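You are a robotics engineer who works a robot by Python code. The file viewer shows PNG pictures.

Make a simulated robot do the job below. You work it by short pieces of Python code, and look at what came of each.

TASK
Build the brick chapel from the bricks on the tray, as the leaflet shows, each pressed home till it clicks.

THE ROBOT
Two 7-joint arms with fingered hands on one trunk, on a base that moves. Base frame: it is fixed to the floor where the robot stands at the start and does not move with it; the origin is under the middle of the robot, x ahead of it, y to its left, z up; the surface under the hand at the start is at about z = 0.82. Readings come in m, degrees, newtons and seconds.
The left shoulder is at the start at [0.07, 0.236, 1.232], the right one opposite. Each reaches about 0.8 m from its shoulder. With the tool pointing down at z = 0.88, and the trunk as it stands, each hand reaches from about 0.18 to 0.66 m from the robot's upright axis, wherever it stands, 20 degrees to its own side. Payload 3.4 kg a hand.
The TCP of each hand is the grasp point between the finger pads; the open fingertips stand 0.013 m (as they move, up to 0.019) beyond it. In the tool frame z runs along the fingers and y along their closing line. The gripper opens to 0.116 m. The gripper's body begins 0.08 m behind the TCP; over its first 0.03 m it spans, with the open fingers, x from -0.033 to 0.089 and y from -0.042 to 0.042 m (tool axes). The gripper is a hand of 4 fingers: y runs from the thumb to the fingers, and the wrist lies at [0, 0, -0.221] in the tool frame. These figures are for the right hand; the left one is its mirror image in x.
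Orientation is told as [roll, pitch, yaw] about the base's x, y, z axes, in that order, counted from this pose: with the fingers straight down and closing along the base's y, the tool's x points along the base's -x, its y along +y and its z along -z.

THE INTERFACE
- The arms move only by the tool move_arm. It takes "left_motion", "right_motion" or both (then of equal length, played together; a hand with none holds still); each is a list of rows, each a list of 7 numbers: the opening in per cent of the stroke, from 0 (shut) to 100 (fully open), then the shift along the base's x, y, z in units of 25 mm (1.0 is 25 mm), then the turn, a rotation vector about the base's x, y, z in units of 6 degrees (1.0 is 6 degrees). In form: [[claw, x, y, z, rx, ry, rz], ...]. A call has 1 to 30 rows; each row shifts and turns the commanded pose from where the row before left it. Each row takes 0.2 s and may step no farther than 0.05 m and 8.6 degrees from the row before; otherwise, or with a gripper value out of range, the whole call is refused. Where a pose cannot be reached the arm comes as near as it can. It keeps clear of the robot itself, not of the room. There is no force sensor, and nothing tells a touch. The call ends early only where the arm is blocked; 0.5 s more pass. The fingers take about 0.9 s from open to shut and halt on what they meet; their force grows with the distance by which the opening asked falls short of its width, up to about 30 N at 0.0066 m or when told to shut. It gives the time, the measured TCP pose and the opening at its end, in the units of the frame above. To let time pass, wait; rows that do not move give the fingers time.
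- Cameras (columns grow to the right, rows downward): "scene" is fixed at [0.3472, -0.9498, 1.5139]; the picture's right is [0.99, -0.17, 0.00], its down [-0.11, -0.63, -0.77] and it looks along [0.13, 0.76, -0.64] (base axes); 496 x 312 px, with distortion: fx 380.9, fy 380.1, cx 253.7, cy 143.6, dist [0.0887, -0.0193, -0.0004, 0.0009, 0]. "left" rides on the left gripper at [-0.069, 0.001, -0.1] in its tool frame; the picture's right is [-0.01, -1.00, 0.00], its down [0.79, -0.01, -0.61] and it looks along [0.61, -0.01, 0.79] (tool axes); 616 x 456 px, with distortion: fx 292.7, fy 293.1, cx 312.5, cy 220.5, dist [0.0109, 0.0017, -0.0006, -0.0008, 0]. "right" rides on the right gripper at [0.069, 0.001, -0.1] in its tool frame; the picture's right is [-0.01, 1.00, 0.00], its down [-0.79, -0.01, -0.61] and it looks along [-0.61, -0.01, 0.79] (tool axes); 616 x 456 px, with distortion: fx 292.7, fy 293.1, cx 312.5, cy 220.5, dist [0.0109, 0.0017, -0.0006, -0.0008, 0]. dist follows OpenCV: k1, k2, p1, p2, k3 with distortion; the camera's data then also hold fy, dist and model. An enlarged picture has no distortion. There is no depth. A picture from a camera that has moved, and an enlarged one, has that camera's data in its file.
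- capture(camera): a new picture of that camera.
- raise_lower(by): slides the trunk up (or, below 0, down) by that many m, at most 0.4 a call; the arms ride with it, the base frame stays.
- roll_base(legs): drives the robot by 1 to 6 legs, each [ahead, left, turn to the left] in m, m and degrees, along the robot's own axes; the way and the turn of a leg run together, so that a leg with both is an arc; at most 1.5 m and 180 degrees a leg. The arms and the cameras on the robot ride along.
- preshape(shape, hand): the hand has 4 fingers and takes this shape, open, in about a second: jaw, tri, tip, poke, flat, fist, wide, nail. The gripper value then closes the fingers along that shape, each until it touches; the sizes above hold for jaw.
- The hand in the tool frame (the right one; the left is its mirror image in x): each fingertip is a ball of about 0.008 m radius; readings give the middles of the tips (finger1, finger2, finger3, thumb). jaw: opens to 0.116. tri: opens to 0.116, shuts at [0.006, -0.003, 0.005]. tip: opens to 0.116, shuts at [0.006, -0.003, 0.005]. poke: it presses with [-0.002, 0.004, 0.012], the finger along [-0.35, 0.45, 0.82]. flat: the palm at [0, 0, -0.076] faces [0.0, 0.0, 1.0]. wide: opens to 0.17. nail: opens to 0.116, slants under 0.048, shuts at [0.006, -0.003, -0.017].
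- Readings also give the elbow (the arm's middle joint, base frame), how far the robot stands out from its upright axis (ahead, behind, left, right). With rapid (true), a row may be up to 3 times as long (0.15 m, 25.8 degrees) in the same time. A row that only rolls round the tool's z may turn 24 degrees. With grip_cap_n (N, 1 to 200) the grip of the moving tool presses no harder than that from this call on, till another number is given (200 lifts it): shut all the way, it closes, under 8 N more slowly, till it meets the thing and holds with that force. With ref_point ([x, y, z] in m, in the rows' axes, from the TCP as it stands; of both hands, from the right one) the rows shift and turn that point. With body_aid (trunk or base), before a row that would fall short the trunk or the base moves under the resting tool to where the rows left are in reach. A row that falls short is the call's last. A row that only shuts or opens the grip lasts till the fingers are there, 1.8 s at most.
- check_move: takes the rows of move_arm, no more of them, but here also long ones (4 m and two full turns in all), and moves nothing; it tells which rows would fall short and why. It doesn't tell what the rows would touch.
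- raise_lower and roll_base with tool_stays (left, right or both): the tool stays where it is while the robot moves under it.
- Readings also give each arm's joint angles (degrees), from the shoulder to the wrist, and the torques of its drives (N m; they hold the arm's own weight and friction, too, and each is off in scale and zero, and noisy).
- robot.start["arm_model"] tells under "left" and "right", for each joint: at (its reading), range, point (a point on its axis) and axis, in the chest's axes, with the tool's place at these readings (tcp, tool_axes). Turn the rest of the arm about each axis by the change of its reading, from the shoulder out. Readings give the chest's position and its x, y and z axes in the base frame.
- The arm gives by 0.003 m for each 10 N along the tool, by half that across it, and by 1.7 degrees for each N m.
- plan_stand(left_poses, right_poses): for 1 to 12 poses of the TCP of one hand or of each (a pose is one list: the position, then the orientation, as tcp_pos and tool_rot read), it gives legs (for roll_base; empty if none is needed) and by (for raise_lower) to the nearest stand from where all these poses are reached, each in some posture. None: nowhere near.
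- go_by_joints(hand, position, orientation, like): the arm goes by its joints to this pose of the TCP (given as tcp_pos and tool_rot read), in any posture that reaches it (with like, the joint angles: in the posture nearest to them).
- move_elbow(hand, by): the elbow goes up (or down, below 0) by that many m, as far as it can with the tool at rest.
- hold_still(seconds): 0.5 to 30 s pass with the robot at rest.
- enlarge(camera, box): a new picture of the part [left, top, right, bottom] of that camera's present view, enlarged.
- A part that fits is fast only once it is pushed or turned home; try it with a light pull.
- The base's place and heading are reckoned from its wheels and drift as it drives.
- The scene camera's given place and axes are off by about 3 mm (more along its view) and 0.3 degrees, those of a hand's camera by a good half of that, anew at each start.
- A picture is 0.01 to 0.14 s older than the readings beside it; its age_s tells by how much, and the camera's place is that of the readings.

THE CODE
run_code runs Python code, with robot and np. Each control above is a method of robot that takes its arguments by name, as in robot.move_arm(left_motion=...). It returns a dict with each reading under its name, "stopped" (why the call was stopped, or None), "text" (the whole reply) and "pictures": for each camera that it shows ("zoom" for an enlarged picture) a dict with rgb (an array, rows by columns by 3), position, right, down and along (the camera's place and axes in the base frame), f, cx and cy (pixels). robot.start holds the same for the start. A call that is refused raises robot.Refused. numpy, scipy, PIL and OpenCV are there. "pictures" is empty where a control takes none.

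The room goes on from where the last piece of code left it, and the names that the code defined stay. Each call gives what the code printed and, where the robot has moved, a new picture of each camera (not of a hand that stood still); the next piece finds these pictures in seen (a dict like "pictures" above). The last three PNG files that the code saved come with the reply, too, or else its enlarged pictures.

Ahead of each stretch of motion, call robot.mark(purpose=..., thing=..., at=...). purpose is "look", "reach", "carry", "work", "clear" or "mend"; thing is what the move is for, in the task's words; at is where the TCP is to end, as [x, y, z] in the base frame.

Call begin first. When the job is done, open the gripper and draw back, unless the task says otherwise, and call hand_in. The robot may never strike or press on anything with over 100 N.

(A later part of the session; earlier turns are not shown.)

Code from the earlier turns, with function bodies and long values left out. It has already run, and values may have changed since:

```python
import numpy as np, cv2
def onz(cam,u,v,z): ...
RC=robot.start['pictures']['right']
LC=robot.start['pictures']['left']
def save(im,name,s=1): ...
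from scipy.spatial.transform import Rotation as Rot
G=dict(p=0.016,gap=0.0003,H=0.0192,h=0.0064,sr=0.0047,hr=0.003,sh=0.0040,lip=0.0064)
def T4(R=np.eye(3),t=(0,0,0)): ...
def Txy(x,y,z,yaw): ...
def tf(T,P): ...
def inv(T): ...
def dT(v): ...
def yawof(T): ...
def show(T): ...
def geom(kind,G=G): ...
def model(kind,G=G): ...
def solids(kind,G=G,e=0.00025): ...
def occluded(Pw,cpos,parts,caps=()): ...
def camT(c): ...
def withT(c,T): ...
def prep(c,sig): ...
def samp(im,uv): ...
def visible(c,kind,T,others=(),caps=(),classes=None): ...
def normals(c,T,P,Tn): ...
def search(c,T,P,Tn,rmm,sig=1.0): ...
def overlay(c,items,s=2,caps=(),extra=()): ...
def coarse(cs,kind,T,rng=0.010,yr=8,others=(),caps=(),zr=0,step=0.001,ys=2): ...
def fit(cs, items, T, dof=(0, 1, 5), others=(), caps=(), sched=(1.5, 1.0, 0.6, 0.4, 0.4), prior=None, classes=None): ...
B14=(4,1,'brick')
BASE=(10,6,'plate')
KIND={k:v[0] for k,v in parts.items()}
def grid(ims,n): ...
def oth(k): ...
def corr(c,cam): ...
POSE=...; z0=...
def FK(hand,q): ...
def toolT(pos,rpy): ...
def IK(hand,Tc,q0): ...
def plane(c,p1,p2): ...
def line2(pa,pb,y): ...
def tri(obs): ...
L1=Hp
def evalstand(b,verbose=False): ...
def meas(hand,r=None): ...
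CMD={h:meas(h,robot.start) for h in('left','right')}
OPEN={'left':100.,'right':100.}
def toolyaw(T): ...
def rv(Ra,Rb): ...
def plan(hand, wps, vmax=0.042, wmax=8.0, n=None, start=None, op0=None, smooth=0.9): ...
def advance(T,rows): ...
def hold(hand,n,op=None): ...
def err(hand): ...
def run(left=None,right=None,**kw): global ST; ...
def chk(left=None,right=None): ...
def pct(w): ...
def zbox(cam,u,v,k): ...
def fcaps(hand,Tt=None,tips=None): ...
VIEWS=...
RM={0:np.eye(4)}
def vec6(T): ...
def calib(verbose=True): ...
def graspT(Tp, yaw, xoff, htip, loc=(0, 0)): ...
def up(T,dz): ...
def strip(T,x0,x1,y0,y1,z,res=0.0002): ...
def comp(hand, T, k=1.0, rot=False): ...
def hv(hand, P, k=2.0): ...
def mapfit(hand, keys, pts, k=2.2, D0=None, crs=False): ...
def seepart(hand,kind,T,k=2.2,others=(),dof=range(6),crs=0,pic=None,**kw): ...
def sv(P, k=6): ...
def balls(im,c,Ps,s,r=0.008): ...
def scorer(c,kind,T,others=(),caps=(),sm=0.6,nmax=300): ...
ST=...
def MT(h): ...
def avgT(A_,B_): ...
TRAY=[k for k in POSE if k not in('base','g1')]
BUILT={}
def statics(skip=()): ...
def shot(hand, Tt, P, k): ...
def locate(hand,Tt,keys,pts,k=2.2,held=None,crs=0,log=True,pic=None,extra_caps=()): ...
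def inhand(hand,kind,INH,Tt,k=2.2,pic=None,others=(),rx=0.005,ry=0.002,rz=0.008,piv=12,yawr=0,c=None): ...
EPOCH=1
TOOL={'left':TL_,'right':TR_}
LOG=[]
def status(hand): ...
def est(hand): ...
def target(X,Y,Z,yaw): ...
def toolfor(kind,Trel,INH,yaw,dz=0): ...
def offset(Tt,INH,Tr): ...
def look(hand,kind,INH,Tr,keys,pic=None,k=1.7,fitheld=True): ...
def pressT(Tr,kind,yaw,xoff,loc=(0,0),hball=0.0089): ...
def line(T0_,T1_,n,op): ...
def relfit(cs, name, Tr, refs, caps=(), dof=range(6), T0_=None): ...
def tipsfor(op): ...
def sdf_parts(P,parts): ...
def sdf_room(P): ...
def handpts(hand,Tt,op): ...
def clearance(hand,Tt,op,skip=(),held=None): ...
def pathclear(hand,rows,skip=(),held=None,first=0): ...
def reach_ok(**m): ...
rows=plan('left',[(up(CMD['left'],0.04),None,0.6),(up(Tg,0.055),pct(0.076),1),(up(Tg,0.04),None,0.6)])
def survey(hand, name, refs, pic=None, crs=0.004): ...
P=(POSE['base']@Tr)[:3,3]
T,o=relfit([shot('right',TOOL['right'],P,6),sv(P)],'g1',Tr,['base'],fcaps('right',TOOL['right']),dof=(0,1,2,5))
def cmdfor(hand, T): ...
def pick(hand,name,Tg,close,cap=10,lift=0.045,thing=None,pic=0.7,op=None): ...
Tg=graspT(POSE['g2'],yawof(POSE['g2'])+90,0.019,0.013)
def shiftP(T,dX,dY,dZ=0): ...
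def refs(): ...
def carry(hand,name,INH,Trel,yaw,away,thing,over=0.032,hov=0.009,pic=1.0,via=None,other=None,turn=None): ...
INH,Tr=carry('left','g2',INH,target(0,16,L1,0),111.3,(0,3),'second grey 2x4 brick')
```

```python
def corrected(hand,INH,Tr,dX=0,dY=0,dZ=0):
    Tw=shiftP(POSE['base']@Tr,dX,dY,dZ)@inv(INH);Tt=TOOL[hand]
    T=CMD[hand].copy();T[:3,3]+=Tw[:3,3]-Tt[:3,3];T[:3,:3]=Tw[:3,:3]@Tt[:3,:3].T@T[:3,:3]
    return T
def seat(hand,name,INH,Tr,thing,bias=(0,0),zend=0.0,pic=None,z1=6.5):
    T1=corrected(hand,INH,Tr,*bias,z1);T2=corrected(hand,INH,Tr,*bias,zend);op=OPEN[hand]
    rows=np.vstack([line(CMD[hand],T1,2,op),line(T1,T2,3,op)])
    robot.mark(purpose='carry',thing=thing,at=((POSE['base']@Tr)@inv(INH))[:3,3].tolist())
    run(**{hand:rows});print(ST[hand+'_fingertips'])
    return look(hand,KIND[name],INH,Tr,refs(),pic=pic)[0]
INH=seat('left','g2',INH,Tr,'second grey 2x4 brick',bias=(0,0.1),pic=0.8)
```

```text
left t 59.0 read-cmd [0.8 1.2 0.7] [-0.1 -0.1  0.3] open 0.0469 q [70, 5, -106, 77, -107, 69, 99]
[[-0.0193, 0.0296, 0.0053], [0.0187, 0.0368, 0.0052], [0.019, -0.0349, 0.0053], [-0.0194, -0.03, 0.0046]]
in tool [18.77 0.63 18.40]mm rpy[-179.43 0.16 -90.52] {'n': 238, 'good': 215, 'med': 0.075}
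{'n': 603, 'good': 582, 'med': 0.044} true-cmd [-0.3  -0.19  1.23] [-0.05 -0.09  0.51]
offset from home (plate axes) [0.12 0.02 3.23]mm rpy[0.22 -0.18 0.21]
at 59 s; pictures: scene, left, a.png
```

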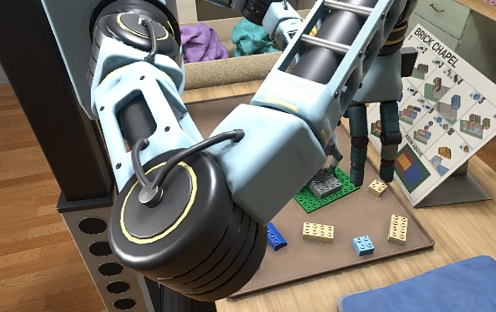

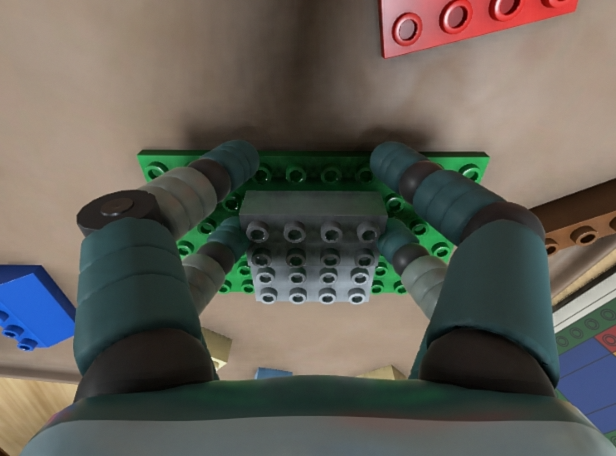

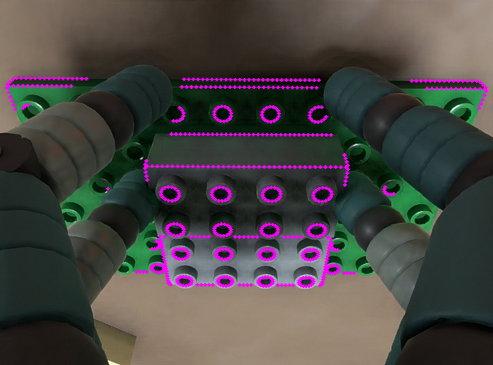

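```python
def armcaps(hand):
    Tt=est(hand);el=tf(inv(RM[EPOCH]),ST[hand+'_elbow']);wr=tf(Tt,[0,0,-0.221])
    return fcaps(hand,Tt)+[(tf(Tt,[0,0,-0.11]),wr,0.045),(wr,el,0.06)]
def verify(name,hands=(),scene=True,dof=(0,1,2,5),pic=None):
    Tr=BUILT[name];P=(POSE['base']@Tr)[:3,3]+[0,0,0.008];cs=[]
    for h in hands:
        Tt=est(h);d=np.linalg.norm((Tt@MT(h))[:3,3]-P);cs.append(shot(h,Tt,P,float(np.clip(d/0.075,2,6))))
    if scene: cs.append(sv(P))
    caps=armcaps('left')+armcaps('right');its=statics([name]+TRAY);out=[]
    for c in cs:
        C=T4(t=P)
        D=np.eye(4)
        if c is not cs[-1] or not scene:
            D=coarse([c],BASE,POSE['base'],0.005,0,its[1:]+[(KIND[name],POSE['base']@Tr)],caps)@inv(POSE['base'])
        D,info=fit([c],[(a,inv(C)@b) for a,b in its],D@C,dof=range(6) if c['f']<1500 else (0,1,5),caps=caps,others=[(KIND[name],D@POSE['base']@Tr)]);D=D@inv(C)
        if info['good']>60: out.append(withT(c,inv(D)@camT(c)))
    for dz in(0,0.0032):
        T,info=fit(out,[(KIND[name],np.eye(4))],up(POSE['base']@Tr,dz),dof=dof,others=its,caps=caps)
        if dz==0 or info['good']>best[1]['good']: best=(T,info)
        if info['good']>0.8*info['n']: break
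    T,info=best
    print(name,'off home',show(T4(Tr[:3,:3])@inv(POSE['base']@Tr)@T@T4(Tr[:3,:3].T)),info,len(out),'views')
    if pic: save(np.hstack([cv2.resize(c['rgb'],None,fx=pic*456/c['rgb'].shape[0],fy=pic*456/c['rgb'].shape[0],interpolation=cv2.INTER_CUBIC)[:int(pic*456)-1] for c in cs]),'a.png')
def press(hand,name,Tr,yaw,xoff,thing,wide,pw=0.016,depth=0.0105,loc=(0,0),hball=0.0089,clear=0.0095):
    Tp_=cmdfor(hand,pressT(Tr,KIND[name],yaw,xoff,loc,hball));Tp_[2,3]=pressT(Tr,KIND[name],yaw,xoff,loc,hball)[2,3]-ZOFF[hand]
    Tup=up(Tp_,clear);T1_=up(CMD[hand],0.001)
    rows=np.vstack([line(CMD[hand],T1_,1,pct(wide)),hold(hand,1,pct(wide)),line(T1_,Tup,2,pct(wide)),hold(hand,1,pct(pw)),line(Tup,up(Tp_,-depth),5,pct(pw))])
    robot.mark(purpose='work',thing=thing,at=Tp_[:3,3].tolist())
    run(**{hand:rows});print(ST[hand+'_fingertips'])
    BUILT[name]=Tr
ZOFF={'left':0.0003,'right':0.0}
press('left','g2',Tr,111.3,0.019,'second grey 2x4 brick',0.074)
verify('g2',['right'],pic=1)
```

```text
left t 62.8 read-cmd [ 1.4 -0.6  8.7] [-0.7 -0.5  0.2] open 0.0161 q [71, 5, -105, 79, -107, 70, 100]
[[-0.0187, 0.016, 0.0053], [0.0185, 0.0152, 0.0045], [0.0191, -0.0157, 0.0043], [-0.0196, -0.0167, 0.0043]]
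g2 off home [0.30 0.17 -0.33]mm rpy[0.00 0.00 -0.12] {'n': 273, 'good': 191, 'med': 0.128} 2 views
at 63 s; pictures: scene, left, a.png
```

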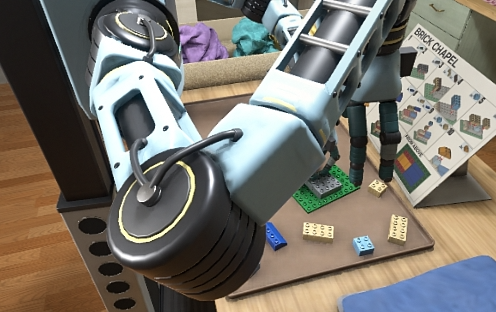

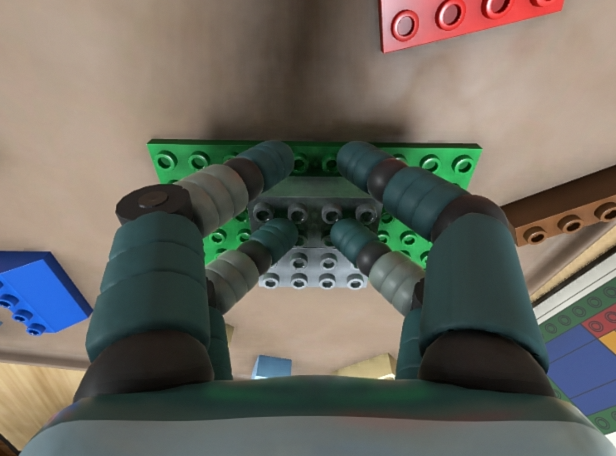

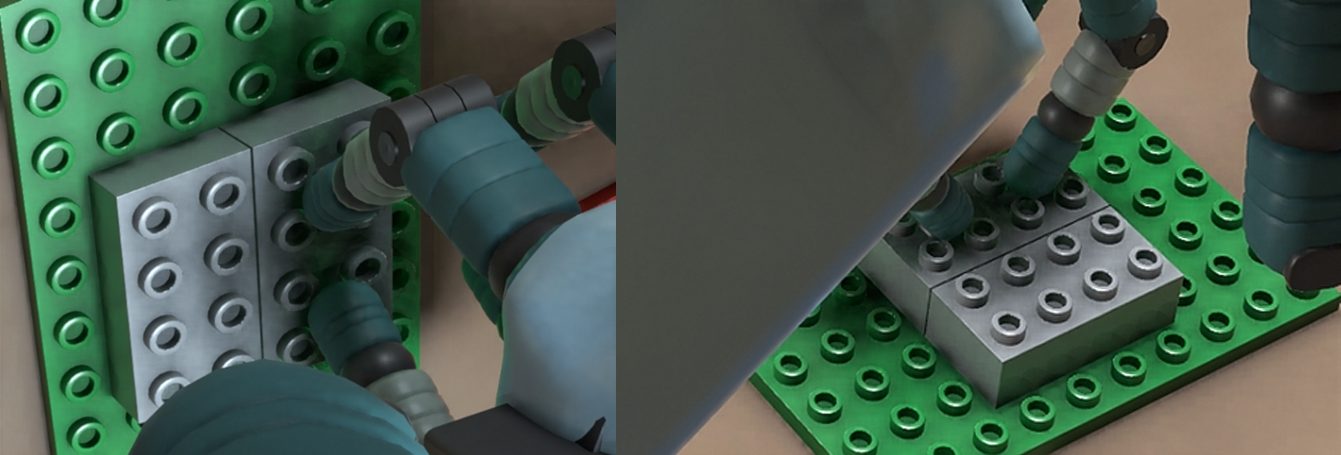

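```python
def graspT(Tp,yaw,xoff,htip,loc=(0,0),tilt=0):
    T=toolT(tf(Tp,[loc[0],loc[1],htip]),[0,0,yaw])
    return T@T4(Rot.from_euler('y',-tilt*np.sign(xoff),degrees=True).as_matrix())@T4(t=(-xoff,0,-0.005))
def approach(hand,name,Tg,op,thing,hover=0.04,rise=0.04,other=None,refs_=None,pic=0.6,via=None):
    print('at grasp',clearance(hand,Tg,pct(op),[name]))
    wps=[(up(CMD[hand],rise),None,0.6)]+(via or [])+[(up(Tg,hover+0.02),pct(op),1),(up(Tg,hover),None,0.6)]
    rows=plan(hand,wps);pc=pathclear(hand,rows,first=2);print(len(rows),'rows, clear',pc)
    m={hand:rows}
    if other is not None: m['left' if hand=='right' else 'right']=other
    assert pc[0]>2 and reach_ok(**m)
    robot.mark(purpose='reach',thing=thing,at=Tg[:3,3].tolist())
    run(**m)
    return survey(hand,name,refs_ or [],pic=pic)
Tg=graspT(POSE['g3'],yawof(POSE['g3'])+90,0.019,0.0105,tilt=16)
print(clearance('left',Tg,pct(0.044),['g3']))
approach('left','g3',Tg,0.074,'third grey 2x4 brick',refs_=['arch'])
verify('g2',['right'])
```

```text
((np.float64(21.4), 'arch'), np.float64(2.5))
at grasp ((np.float64(28.7), 'arch'), np.float64(2.5))
14 rows, clear (18.7, 'g2', 2)
left t 66.7 read-cmd [-0.6 -2.1  0.6] [-0.1  0.2  0. ] open 0.075 q [84, 52, -116, 89, -108, 70, 42]
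{'n': 915, 'good': 801, 'med': 0.097} true-cmd [-1.85 -3.1  -0.02] [ 0.35  0.2  -0.01]
g3 moved [0.02 -0.03 0.00]mm rpy[0.00 0.00 0.10] {'n': 310, 'good': 297, 'med': 0.086}
g2 off home [-0.04 -0.05 0.11]mm rpy[0.00 0.00 -0.05] {'n': 418, 'good': 362, 'med': 0.067} 2 views
at 67 s; pictures: scene, left, a.png
```

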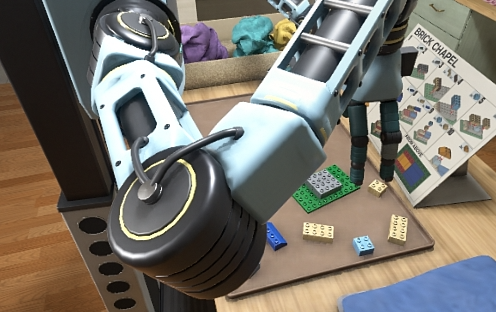

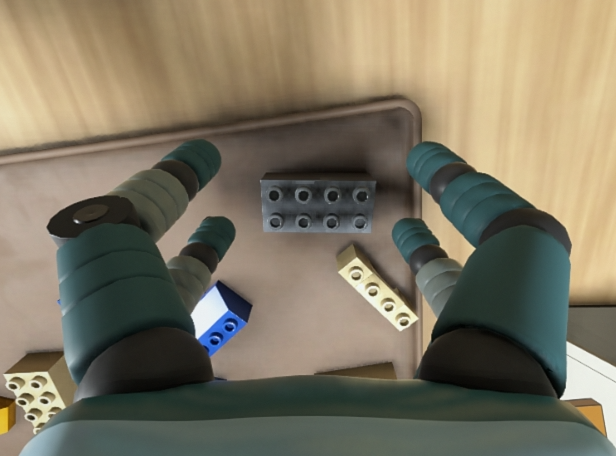

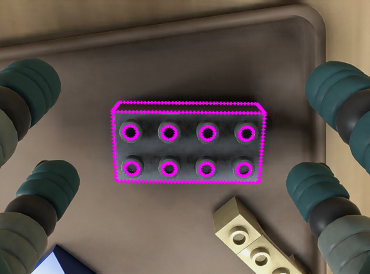

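```python
def cmdfor(hand,T,k=1.0):
    T=T.copy();T[:3,3]-=k*(TOOL[hand][:3,3]-CMD[hand][:3,3]);return T
def descend(hand,name,Tg,thing,k=0.6,op=None,pic=None):
    Tc=cmdfor(hand,Tg,k);rows=plan(hand,[(up(Tc,0.012),op,0.45),(Tc,None,0.25)])
    robot.mark(purpose='reach',thing=thing,at=Tg[:3,3].tolist())
    run(**{hand:rows})
    INH,info=inhand(hand,KIND[name],inv(Tg)@POSE[name],Tg,pic=pic)
    Tt=POSE[name]@inv(INH);p=tf(INH,[0,0,0.012]);q=tf(inv(Tg)@POSE[name],[0,0,0.012])
    e=Tg[:3,:3]@(q-p);print('tool is off the grasp by',np.round(e*1000,1),'true-cmd',np.round((e+Tg[:3,3]-CMD[hand][:3,3])*1000,1))
    return INH,e
def grip(hand,name,INH,close,thing,cap=10,lift=0.045,pic=0.6,fix=None):
    rows=hold(hand,1,pct(close))
    if fix is not None: rows=np.vstack([[OPEN[hand],*(-np.array(fix)/0.025),0,0,0],rows])
    run(**{hand:rows},grip_cap_n=cap);print(ST[hand+'_fingertips'])
    if name in TRAY: TRAY.remove(name)
    robot.mark(purpose='carry',thing=thing,at=up(CMD[hand],lift)[:3,3].tolist())
    run(**{hand:plan(hand,[(up(CMD[hand],0.008),None,0.2),(up(CMD[hand],lift),None,0.6)])});print(ST[hand+'_fingertips'])
    return inhand(hand,KIND[name],INH,est(hand),pic=pic)[0]
Tg=graspT(POSE['g3'],yawof(POSE['g3'])+90,0.019,0.0105,tilt=16)
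INH,e=descend('left','g3',Tg,'third grey 2x4 brick')
if np.abs(e).max()<0.0025: INH=grip('left','g3',INH,0.044,'third grey 2x4 brick')
```

```text
left t 68.1 read-cmd [ 0.5 -0.1 -0.5] [ 0.  -0.1 -0. ] open 0.0751 q [79, 49, -116, 83, -109, 64, 42]
in tool [22.43 0.80 15.04]mm rpy[164.15 0.30 -90.25] {'n': 310, 'good': 304, 'med': 0.049}
tool is off the grasp by [0.9 0.5 0.1] true-cmd [-0.2 -1.3  0.1]
left t 69.7 read-cmd [0.3 0.3 2.8] [-0.1 -0.1 -0. ] open 0.0477 q [79, 49, -116, 83, -109, 64, 42]
[[-0.0194, 0.0293, 0.0044], [0.0198, 0.0358, 0.0051], [0.0193, -0.0362, 0.0055], [-0.0189, -0.0297, 0.0051]]
left t 71.2 read-cmd [ 0.2  0.1 -0.4] [ 0.  -0.2 -0.1] open 0.0466 q [84, 53, -115, 90, -108, 70, 42]
[[-0.0186, 0.0299, 0.0052], [0.0192, 0.034, 0.0046], [0.0196, -0.0335, 0.0048], [-0.0189, -0.0297, 0.0051]]
in tool [22.26 0.60 17.70]mm rpy[164.27 -0.23 -90.13] {'n': 241, 'good': 221, 'med': 0.038}
at 71 s; pictures: scene, left, a.png
```

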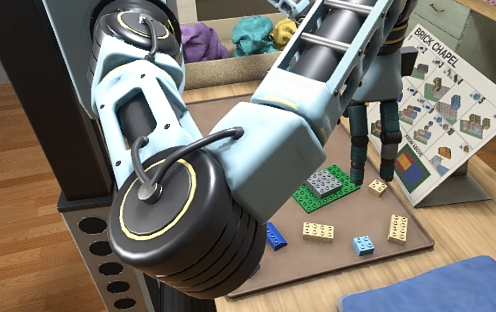

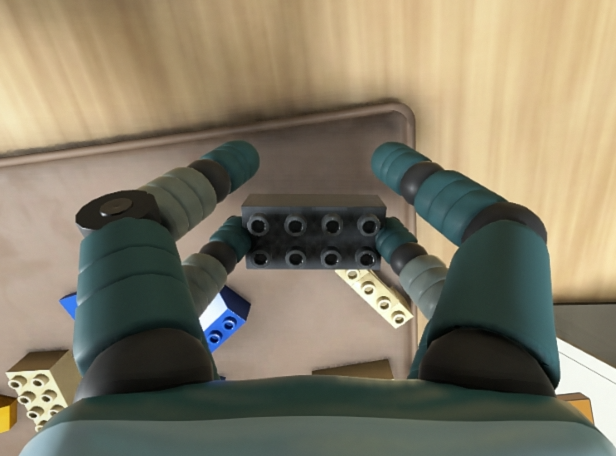

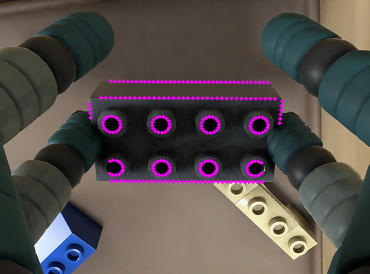

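```python
INH,Tr=carry('left','g3',INH,target(48,0,L1,90),21.3,(3.5,0),'third grey 2x4 brick',pic=0.8)
```

```text
15 rows, clear (4.0, 'g1', 14)
left t 75.7 read-cmd [-0.5  0.1  0.2] [-0.1 -0.1  0.1] open 0.0459 q [75, -5, -112, 65, -113, 67, 13]
in tool [22.12 0.65 17.41]mm rpy[164.54 -0.45 -89.81] {'n': 235, 'good': 228, 'med': 0.077}
{'n': 1097, 'good': 930, 'med': 0.095} true-cmd [-1.27 -0.72 -0.26] [-0.15 -0.05  0.2 ]
offset from home (plate axes) [2.11 -0.29 9.06]mm rpy[0.14 -0.26 -0.05]
at 76 s; pictures: scene, left, a.png
```

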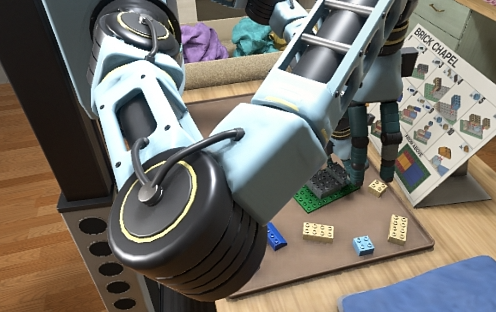

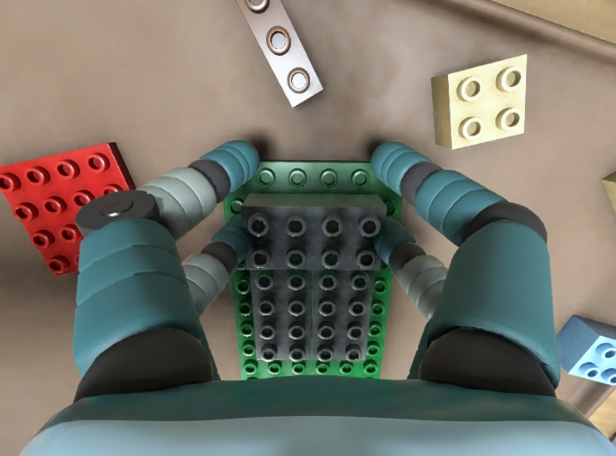

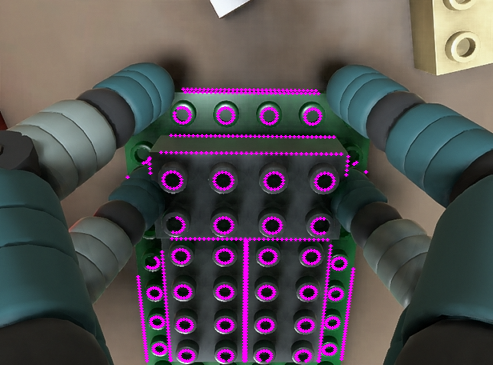

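```python
def seated(hand,INH,Tr):
    E=offset(TOOL[hand],INH,Tr);v=vec6(E)
    return np.abs(v[:2]).max()<0.0009 and v[2]<0.0039 and np.degrees(np.abs(v[3:])).max()<2.5
INH=seat('left','g3',INH,Tr,'third grey 2x4 brick',bias=(0.1,0))
if seated('left',INH,Tr):
    press('left','g3',Tr,21.3,0.019,'third grey 2x4 brick',0.074)
    verify('g3',[],pic=1)
```

```text
left t 77.3 read-cmd [ 0.2 -1.1  1.7] [ 0.1 -0.1 -0.1] open 0.0473 q [74, -6, -112, 64, -113, 66, 12]
[[-0.0186, 0.0299, 0.0052], [0.0181, 0.0344, 0.0049], [0.0194, -0.0351, 0.005], [-0.0189, -0.0297, 0.0051]]
in tool [21.42 0.68 15.91]mm rpy[162.85 -0.18 -90.02] {'n': 243, 'good': 234, 'med': 0.05}
{'n': 1000, 'good': 843, 'med': 0.099} true-cmd [-1.66 -1.08  1.37] [ 0.06 -0.12  0.07]
offset from home (plate axes) [-0.07 -0.05 3.22]mm rpy[-0.14 1.54 -0.01]
left t 81.6 read-cmd [ 0.4 -0.9  8.9] [-0.1  0.5 -0.1] open 0.0172 q [71, -6, -103, 50, -97, 69, -10]
[[-0.0193, 0.0161, 0.0052], [0.0192, 0.0158, 0.0036], [0.019, -0.0153, 0.0044], [-0.019, -0.0157, 0.0058]]
g3 off home [-0.72 0.03 -0.10]mm rpy[0.00 0.00 -0.25] {'n': 150, 'good': 106, 'med': 0.127} 1 views
at 82 s; pictures: scene, left, a.png
```

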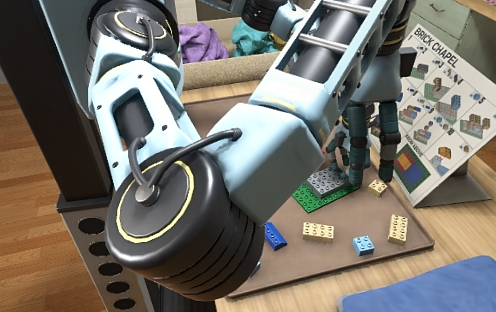

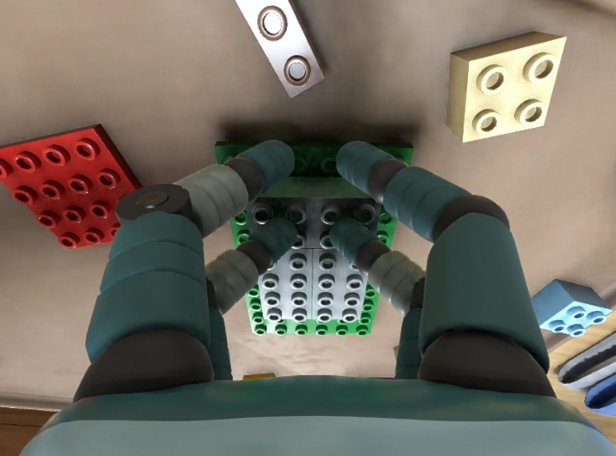

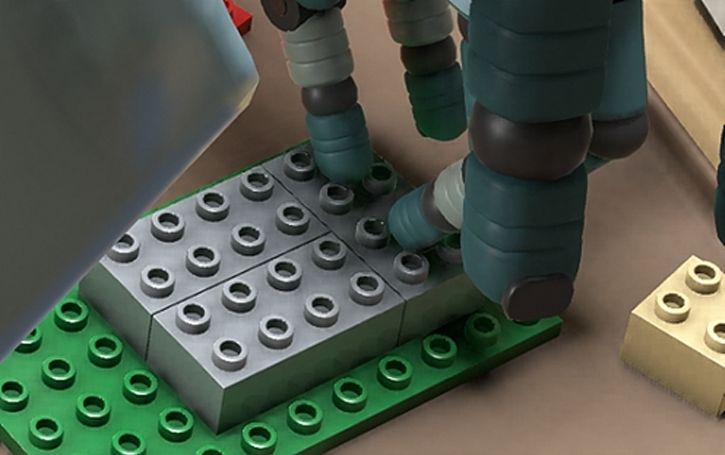

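```python
Tga=graspT(POSE['arch'],yawof(POSE['arch'])+90,-0.019,0.0135)
Tgb=graspT(POSE['brown'],yawof(POSE['brown'])+90,-0.019,0.018,tilt=16)
print('arch',clearance('left',Tga,pct(0.072),['arch']),'brown',clearance('right',Tgb,pct(0.072),['brown']))
rl=plan('left',[(up(CMD['left'],0.04),None,0.6),(up(Tga,0.06),pct(0.073),1),(up(Tga,0.04),None,0.6)])
rr=plan('right',[(up(Tgb,0.07),pct(0.072),1),(up(Tgb,0.04),None,0.6)])
def gap(rl,rr):
    A_,B_=CMD['left'],CMD['right'];m=9
    for i in range(max(len(rl),len(rr))):
        if i<len(rl): A_=advance(A_,rl[i:i+1])
        if i<len(rr): B_=advance(B_,rr[i:i+1])
        pa=np.vstack([handpts('left',A_,80)[0],tf(A_,[[0,0,-.15],[0,0,-.22]])]);pb=np.vstack([handpts('right',B_,80)[0],tf(B_,[[0,0,-.15],[0,0,-.22]])])
        m=min(m,np.linalg.norm(pa[:,None]-pb[None],axis=2).min())
    return round(m,3)
print(len(rl),len(rr),pathclear('left',rl,first=2),pathclear('right',rr),gap(rl,rr))
if reach_ok(left=rl,right=rr):
    robot.mark(purpose='reach',thing='brown 1x4 brick',at=Tgb[:3,3].tolist())
    run(left=rl,right=rr)
    survey('left','arch',['ta']);survey('right','brown',['base','t22'],pic=1)
    verify('g3',['right'])
```

```text
arch ((np.float64(9.3), 'ta'), np.float64(-0.9)) brown ((np.float64(14.5), 'base'), np.float64(0.3))
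12 21 (18.6, 'g3', 2) (30.0, 'brown', 20) 0.16
left t 87.2 read-cmd [1.1 0.6 1. ] [-0.3 -0.1  0.1] open 0.073 q [80, 47, -107, 84, -95, 64, -9]
right t 87.2 read-cmd [-5.   1.2  2. ] [-0.1 -0.   0.2] open 0.0731 q [72, 2, -98, 58, -117, 77, 13]
{'n': 439, 'good': 225, 'med': 0.133} true-cmd [1.43 1.64 0.97] [-1.77  0.57 -0.32]
arch moved [0.01 -0.09 0.00]mm rpy[0.00 0.00 -0.18] {'n': 202, 'good': 77, 'med': 0.195}
{'n': 956, 'good': 673, 'med': 0.126} true-cmd [-4.04  2.62  0.31] [-0.86  1.79  0.29]
brown moved [-0.12 -0.01 0.00]mm rpy[0.00 0.00 -0.48] {'n': 226, 'good': 163, 'med': 0.114}
g3 off home [-0.07 -0.05 0.04]mm rpy[0.00 0.00 -0.21] {'n': 288, 'good': 236, 'med': 0.079} 2 views
at 87 s; pictures: scene, right, left, a.png
```

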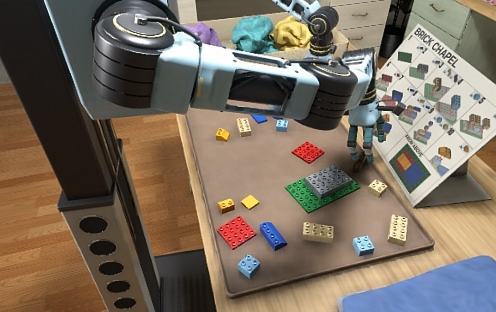

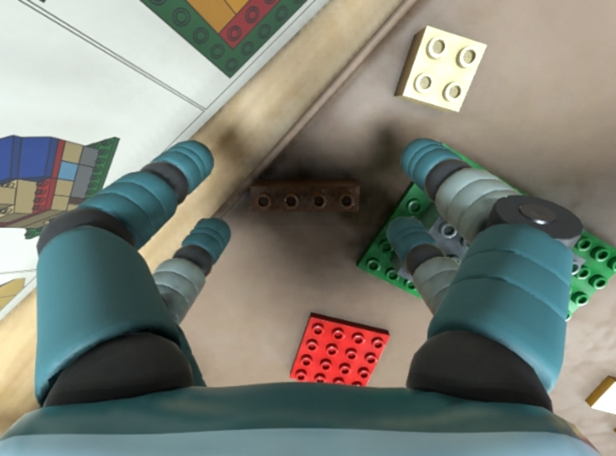

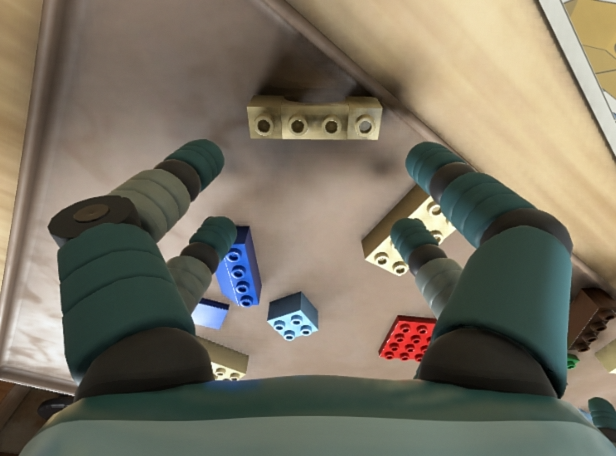

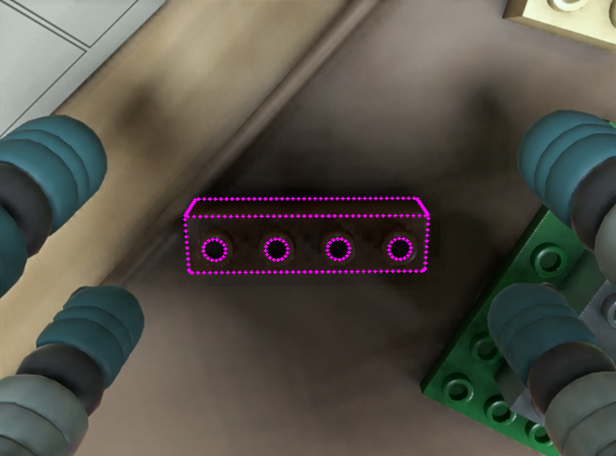

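```python
def remap_base(pic=None):
    c=sv(POSE['base'][:3,3]+[0,0,0.01+0.5*max([T[2,3] for T in BUILT.values()])],5);caps=armcaps('left')+armcaps('right')
    its=[(BASE,np.eye(4))]+[(KIND[k],T) for k,T in BUILT.items()]
    T,info=fit([c],its,POSE['base'],caps=caps,sched=(3,2,1.2,0.7,0.4,0.4))
    print('plate moved',show(inv(POSE['base'])@T),info)
    if info['good']>300 and info['good']>0.6*info['n']: POSE['base']=T
    if pic: save(overlay(c,[(a,T@b) for a,b in its],pic,caps),'a.png')
remap_base()
for k in['t22','r1','brown','tc']:
    T,info=fit([sv(POSE[k][:3,3])],[(KIND[k],np.eye(4))],POSE[k],caps=armcaps('right'));print(k,show(inv(POSE[k])@T),info)
VIEWS.pop();VIEWS.pop();LOG.pop();LOG.pop()
def survey(hand,name,refs,pic=None,crs=0):
    # the hand is located by the reference parts, then the part is fitted on the tray
    Tt=est(hand);P=POSE[name][:3,3];keys=[j for r_ in refs for j in(['base']+list(BUILT) if r_=='base' else [r_])]
    Tn,info,cs=locate(hand,Tt,keys,[POSE[j][:3,3] for j in refs],2.2,log=len(refs)>1)
    if np.degrees(np.linalg.norm(rv(Tt[:3,:3],Tn[:3,:3])))>0.6 or info['good']<0.6*info['n']:
        print('weak reference fit',info,show(inv(Tt)@Tn));Tn=Tt
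        if len(refs)>1 and info['good']>0.6*info['n']: VIEWS.pop()
    c=shot(hand,Tn,P+[0,0,0.01],2.5);others=[(KIND[j],POSE[j]) for j in TRAY if j!=name];caps=fcaps(hand,Tn)
    T=coarse([c],KIND[name],POSE[name],crs or 0.004,4 if not crs else 16,others,caps)
    T,i2=fit([c],[(KIND[name],np.eye(4))],T,dof=(0,1,5) if Tn is not Tt else(0,1,2,5),others=others,caps=caps)
    LOG.append((hand,CMD[hand].copy(),Tn.copy(),meas(hand),ST[hand+'_joint angles']));TOOL[hand]=Tn
    print(info,'true-cmd',np.round((Tn[:3,3]-CMD[hand][:3,3])*1000,2),np.round(np.degrees(rv(CMD[hand][:3,:3],Tn[:3,:3])),2))
    print(name,'moved',show(inv(POSE[name])@T),i2)
    ok=i2['good']>0.6*i2['n']
    if ok: T[2,3]=z0;POSE[name]=T
    if pic: save(overlay(c,[(KIND[name],T)],pic,caps),'a.png' if hand=='right' else 'b.png')
    return ok
survey('right','brown',['base','t22','r1'],pic=1)
survey('left','arch',['ta','s1','lb1'],pic=1)
```

```text
plate moved [1.36 -0.28 0.00]mm rpy[0.00 0.00 -0.09] {'n': 1724, 'good': 1407, 'med': 0.09}
t22 [0.00 -0.01 0.00]mm rpy[0.00 0.00 -0.01] {'n': 207, 'good': 169, 'med': 0.053}
r1 [0.11 0.06 0.00]mm rpy[0.00 0.00 0.03] {'n': 477, 'good': 446, 'med': 0.07}
brown [0.03 0.05 0.00]mm rpy[0.00 0.00 0.64] {'n': 194, 'good': 127, 'med': 0.164}
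tc [-0.07 -0.06 0.00]mm rpy[0.00 0.00 -0.09] {'n': 327, 'good': 317, 'med': 0.064}
{'n': 967, 'good': 849, 'med': 0.101} true-cmd [-5.43  1.88  1.44] [-0.01 -0.04  0.15]
brown moved [0.14 0.14 0.00]mm rpy[0.00 0.00 0.51] {'n': 226, 'good': 176, 'med': 0.075}
{'n': 1155, 'good': 1085, 'med': 0.068} true-cmd [-1.54 -1.79  0.4 ] [-0.27 -0.25 -0.05]
arch moved [0.03 0.05 0.00]mm rpy[0.00 0.00 0.02] {'n': 202, 'good': 177, 'med': 0.073}
at 87 s; pictures: a.png, b.png
```

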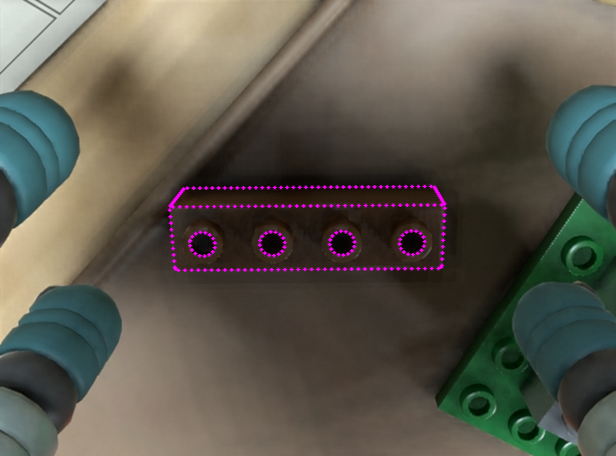

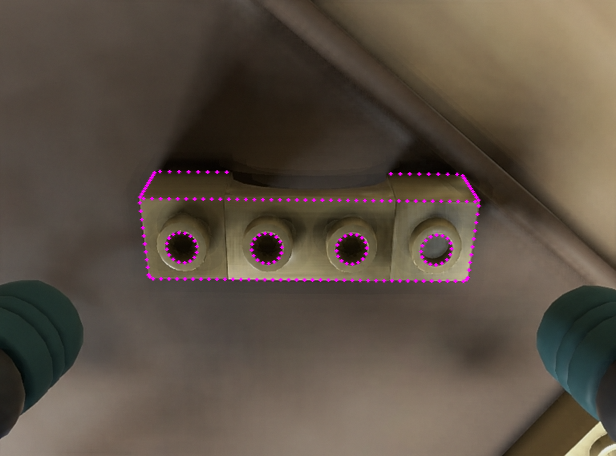

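```python
calib()
survey('right','brown',['base','t22','r1'])
Tgb=graspT(POSE['brown'],yawof(POSE['brown'])+90,-0.019,0.0178,tilt=16)
INH,e=descend('right','brown',Tgb,'brown 1x4 brick',k=0.8)
print(ST['right_fingertips'])
Tt=POSE['brown']@inv(INH);c=shot('right',Tt,POSE['brown'][:3,3]+[0,0,0.015],2.0)
save(balls(overlay(c,[(B14,POSE['brown'])],1.3),c,tf(Tt,ST['right_fingertips']),1.3),'a.png')
```

```text
mounts [-0.3  0.6 -1.4  1.2 -2.7 -1.7] [ 2.3 -0.   0.7  3.5 -0.1  2.3] map [ 1.   1.4  0.7  0.5  0.3 -0.8  2.7 -1.1  0.3  0.  -0.1 -2.9]
[[ 0.   0.2 -0.8 -1.1 -0.4 -0.2]
 [ 0.   0.8  0.1 -0.2  0.5 -3.1]
 [ 0.2  0.9  0.1 -7.1  0.8  0.8]
 [-0.3 -0.3 -0.   0.8 -1.4 -2.2]
 [ 0.2 -0.1  0.  -1.2  0.7  0.1]
 [ 0.7  1.   0.4 -0.8  2.   0.9]]
{'n': 959, 'good': 847, 'med': 0.103} true-cmd [-5.21  1.57  1.28] [-0.07 -0.    0.24]
brown moved [0.01 0.01 0.00]mm rpy[0.00 0.00 0.00] {'n': 226, 'good': 175, 'med': 0.076}
right t 88.6 read-cmd [-5.1 -0.   2.1] [-0.1  0.1  0.2] open 0.0731 q [68, -2, -99, 48, -118, 72, 10]
in tool [-24.26 -0.77 24.40]mm rpy[-164.03 -0.02 -89.74] {'n': 226, 'good': 191, 'med': 0.063}
tool is off the grasp by [-0.7 -0.4  2.3] true-cmd [-4.9  0.9  3.3]
[[0.0184, 0.0441, 0.004], [-0.0191, 0.0435, 0.0039], [-0.0189, -0.0445, 0.0052], [0.0192, -0.0439, 0.0056]]
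at 89 s; pictures: scene, right, a.png
```

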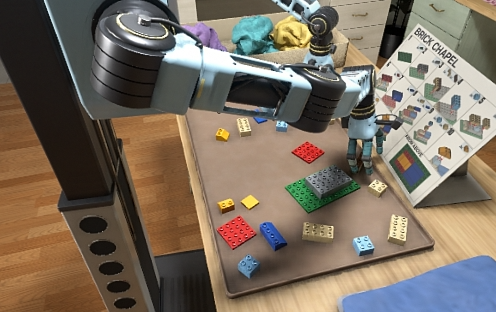

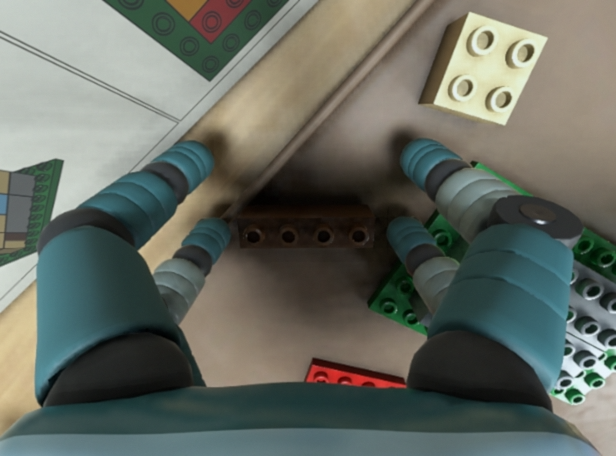

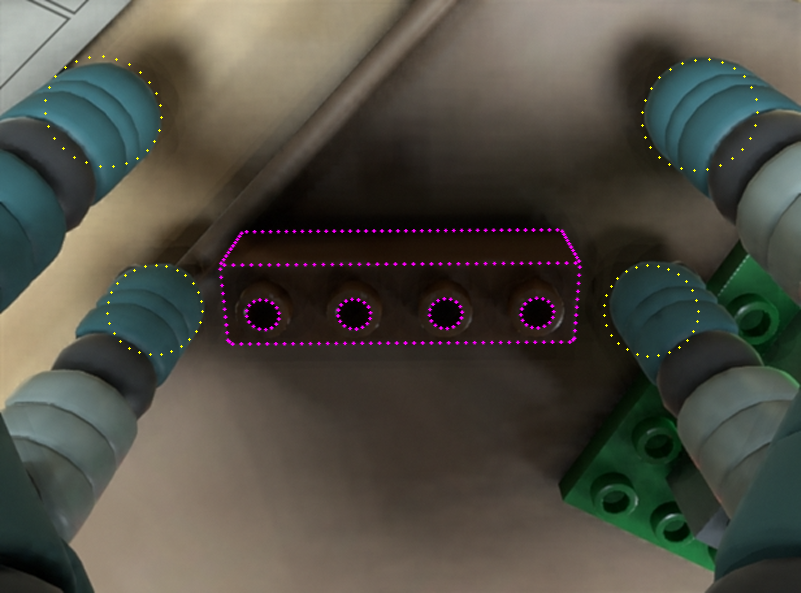

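```python
ay=CMD['right'][:3,1];ax=-np.array([CMD['right'][0,0],CMD['right'][1,0],0])
o=pct(0.066);rows=[[o,0,0,0,0,0,0]]
for s,dz in[(5,-1.5),(5,-3.5),(4,-4.3)]: rows.append([o,*((ay*s+[0,0,dz])/25),0,0,0])
robot.mark(purpose='reach',thing='brown 1x4 brick',at=(CMD['right'][:3,3]+ay*0.014+[-0.005,0,-0.007]).tolist())
run(right=rows);print(ST['right_fingertips'])
INH0=inv(graspT(POSE['brown'],yawof(POSE['brown'])+90,-0.019,0.0105,tilt=16))@POSE['brown']
INH,info=inhand('right',B14,INH0,est('right'),pic=0.8,yawr=3,piv=4)
print('tips in brick frame',np.round(tf(inv(INH),np.array(ST['right_fingertips'])[1:3])*1000,1))
```

```text
right t 90.6 read-cmd [-4.2  1.6 -0.2] [0.1 0.2 0.4] open 0.066 q [68, 1, -100, 52, -119, 71, 11]
[[0.0195, 0.0412, 0.005], [-0.0188, 0.0411, 0.005], [-0.0188, -0.0407, 0.0055], [0.0184, -0.0412, 0.0047]]
in tool [-22.68 -1.11 13.05]mm rpy[-164.08 0.55 -91.93] {'n': 220, 'good': 180, 'med': 0.058}
tips in brick frame [[-42.2  -0.    8.8]
 [ 39.5  -3.    8.3]]
at 91 s; pictures: scene, right, a.png
```

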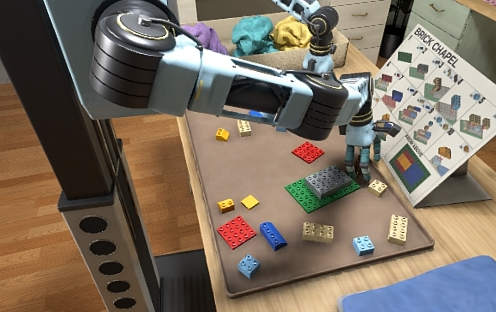

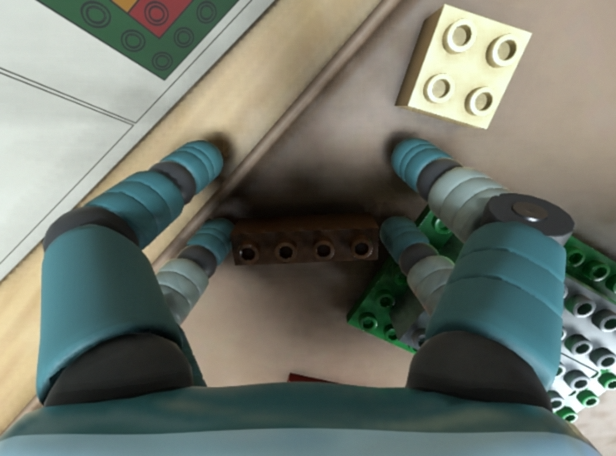

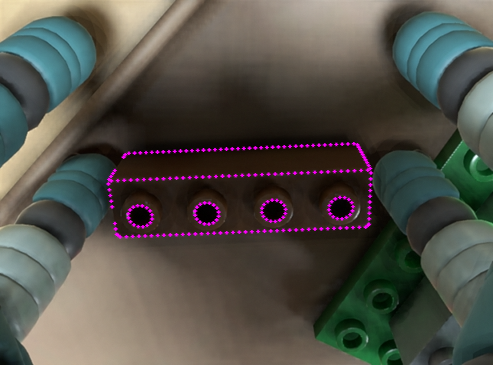

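```python
INHd=inv(graspT(POSE['brown'],yawof(POSE['brown'])+90,-0.019,0.010,tilt=16))@POSE['brown']
Tn=CMD['right']@INH@inv(INHd);print(show(inv(CMD['right'])@Tn))
run(right=np.vstack([line(CMD['right'],Tn,1,OPEN['right']),hold('right',1,pct(0.045))]),grip_cap_n=10);print(ST['right_fingertips'])
TRAY.remove('brown')
robot.mark(purpose='carry',thing='brown 1x4 brick',at=[0.567,-0.353,0.85])
run(right=plan('right',[(up(CMD['right'],0.008),None,0.2),(up(CMD['right'],0.045),None,0.6)]));print(ST['right_fingertips'])
INH,info=inhand('right',B14,INHd,est('right'),pic=0.8,yawr=3)
def tipsin(hand,INH): print('tips in brick frame',np.round(tf(inv(INH),np.array(ST[hand+'_fingertips']))*1000,1).tolist())
tipsin('right',INH)
```

```text
[-0.95 -1.70 -1.59]mm rpy[0.55 0.08 -1.93]
right t 92.4 read-cmd [-3.8  1.7  1.7] [ 0.1  0.4 -0. ] open 0.0478 q [68, 1, -100, 53, -119, 71, 10]
[[0.0191, 0.028, 0.0043], [-0.02, 0.0365, 0.0049], [-0.019, -0.0356, 0.0045], [0.0183, -0.0295, 0.0044]]
right t 94.0 read-cmd [-5.  -0.5  0.1] [0.1 0.3 0. ] open 0.0469 q [72, 5, -98, 62, -118, 76, 12]
[[0.0197, 0.0298, 0.0054], [-0.0191, 0.0341, 0.0058], [-0.0197, -0.0344, 0.0045], [0.0192, -0.0301, 0.0048]]
in tool [-22.20 0.24 16.79]mm rpy[-164.78 0.24 -90.04] {'n': 184, 'good': 184, 'med': 0.035}
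tips in brick frame [[-29.5, -37.4, 22.1], [-33.8, -0.0, 11.6], [34.7, 0.8, 12.4], [30.4, -36.8, 22.3]]
at 94 s; pictures: scene, right, a.png
```

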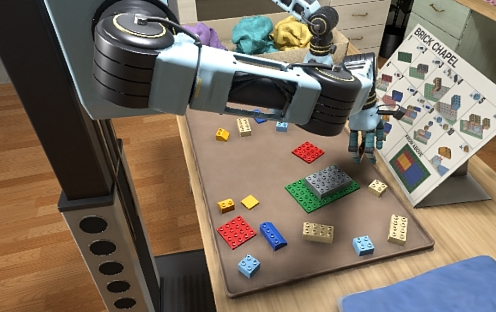

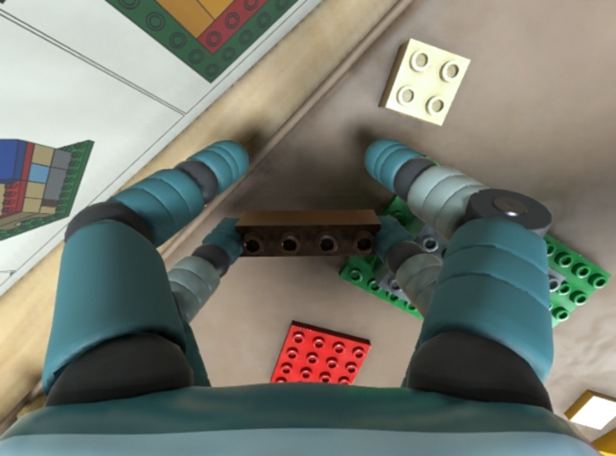

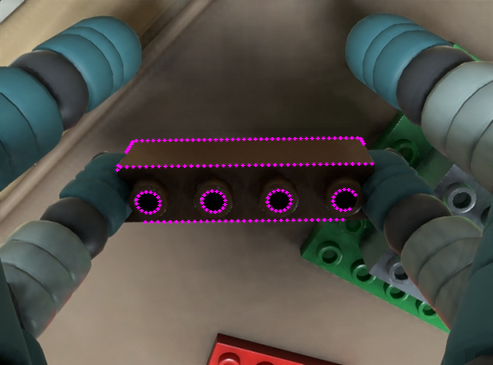

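```python
CMD['right'][:3,3]+=np.array([-0.0044,0.001,0.0005])
remap_base()
INH,Tr=carry('right','brown',INH,target(-40,0,L1,90),21.3,(-4,0),'brown 1x4 brick',pic=0.8)
```

```text
plate moved [-0.35 0.02 0.00]mm rpy[0.00 0.00 -0.01] {'n': 1724, 'good': 1415, 'med': 0.091}
21 rows, clear (4.5, 'g2', 20)
right t 99.0 read-cmd [-0.7 -1.6  0.6] [0.1 0.  0.3] open 0.0464 q [54, 29, -83, 94, -112, 92, 134]
in tool [-22.11 0.22 16.56]mm rpy[-164.86 0.28 -90.10] {'n': 168, 'good': 150, 'med': 0.07}
{'n': 1359, 'good': 1241, 'med': 0.088} true-cmd [-0.1  -1.63  1.02] [0.06 0.1  0.39]
offset from home (plate axes) [-4.74 -1.35 10.24]mm rpy[0.07 0.15 0.47]
at 99 s; pictures: scene, right, a.png
```

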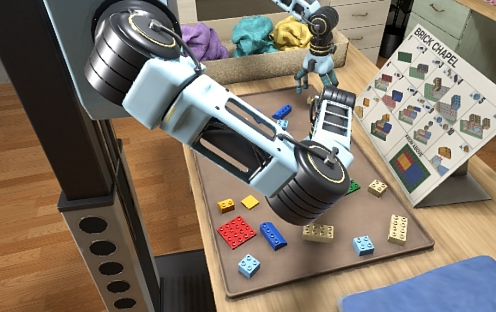

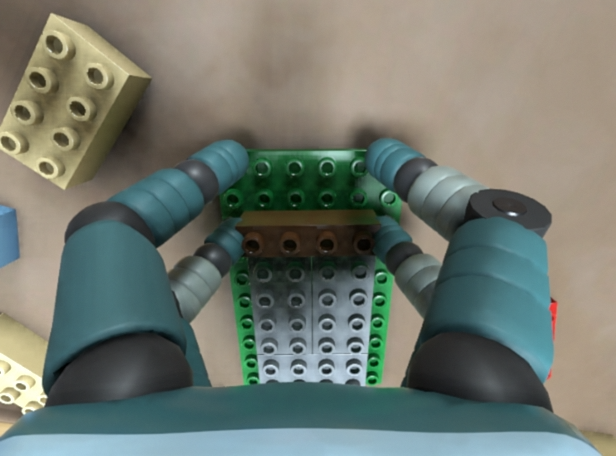

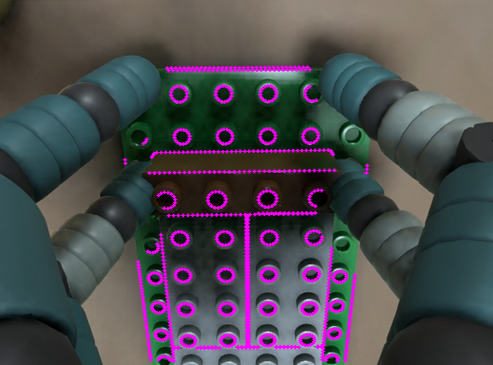

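```python
INH=seat('right','brown',INH,Tr,'brown 1x4 brick',bias=(-0.1,0),zend=0.8,pic=0.8)
print(seated('right',INH,Tr))
```

```text
right t 100.7 read-cmd [-0.  -1.2  1.6] [0.1 0.2 0.5] open 0.0475 q [54, 27, -84, 92, -112, 91, 134]
[[0.0197, 0.0298, 0.0054], [-0.0187, 0.0357, 0.0042], [-0.0189, -0.0351, 0.0048], [0.0192, -0.0301, 0.0048]]
in tool [-21.75 0.11 15.91]mm rpy[-164.82 0.18 -90.20] {'n': 190, 'good': 173, 'med': 0.091}
{'n': 1166, 'good': 1050, 'med': 0.098} true-cmd [ 0.15 -1.36  2.48] [0.02 0.22 0.37]
offset from home (plate axes) [0.02 0.04 2.95]mm rpy[0.12 0.08 0.04]
True
at 101 s; pictures: scene, right, a.png
```

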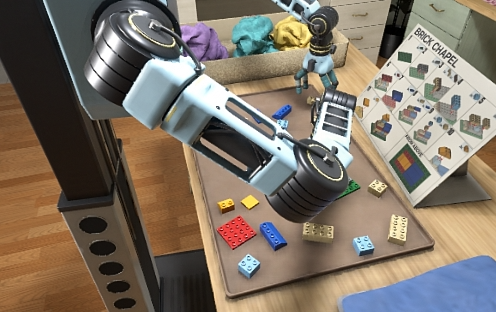

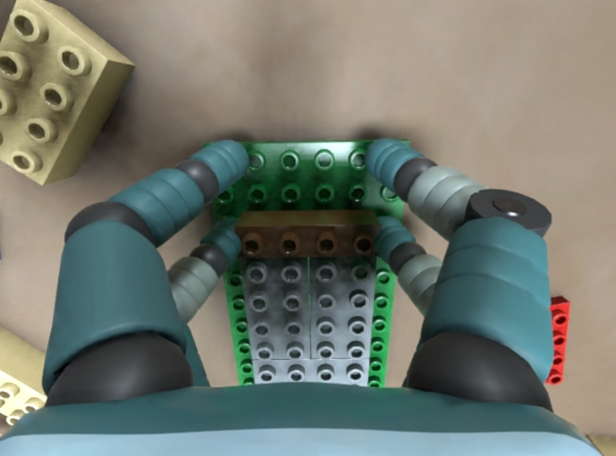

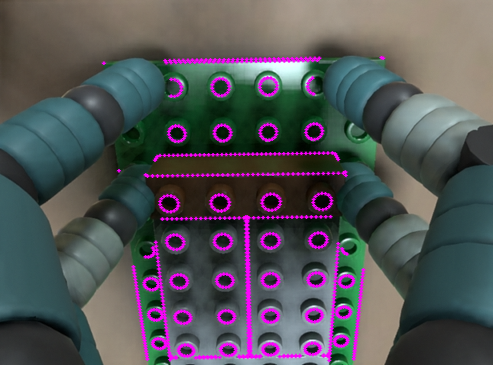

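```python
ZOFF['right']=0.001
press('right','brown',Tr,21.3,-0.019,'brown 1x4 brick',0.074,hball=0.0117,clear=0.007,depth=0.0095)
def check(hand,name,pic=None):
    # this hand's camera alone: the brick's height against the rest of the model, its place taken as on the grid
    Tr=BUILT[name];Tt=est(hand);keys=[k for k in refs() if k!=name]
    INH=inv(Tt)@POSE['base']@Tr;P=(POSE['base']@Tr)[:3,3]
    c0=withT(RC if hand=='right' else LC,Tt@MT(hand))
    pts=[onz(c0,np.array(u),np.array(v),P[2]) for u,v in[(215.,150.),(410.,150.),(312.,270.)]]
    Tt,info,cs=locate(hand,Tt,keys,pts,2.0,held=(KIND[name],INH),log=False);TOOL[hand]=Tt
    c=shot(hand,Tt,P+[0,0,0.01],2.5);out=[];its=statics([name]+TRAY);caps=fcaps(hand,Tt)
    for dz in(0,0.0016,0.0032):
        T,i2=fit([c],[(KIND[name],np.eye(4))],up(POSE['base']@Tr,dz),dof=(2,),others=its,caps=caps);out.append((i2['good'],round((T[2,3]-P[2])*1000,2),i2['n']))
    print(name,'height off home (good, mm, n)',max(out),'ref',info,'true-cmd',np.round((Tt[:3,3]-CMD[hand][:3,3])*1000,1))
    if pic: save(overlay(c,[(KIND[name],POSE['base']@Tr)],pic,caps,its),'a.png')
    return max(out)[1]
check('right','brown',pic=0.8)
```

```text
right t 104.6 read-cmd [-0.1 -0.3  5. ] [ 0.3 -0.6  0.2] open 0.0169 q [51, 37, -85, 108, -126, 82, 142]
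[[0.0192, 0.0155, 0.0049], [-0.0188, 0.0149, 0.0028], [-0.0184, -0.015, 0.0037], [0.0191, -0.0166, 0.0042]]
brown height off home (good, mm, n) (54, np.float64(0.53), 73) ref {'n': 1080, 'good': 944, 'med': 0.103} true-cmd [ 0.4 -0.9  5.5]
at 105 s; pictures: scene, right, a.png
```

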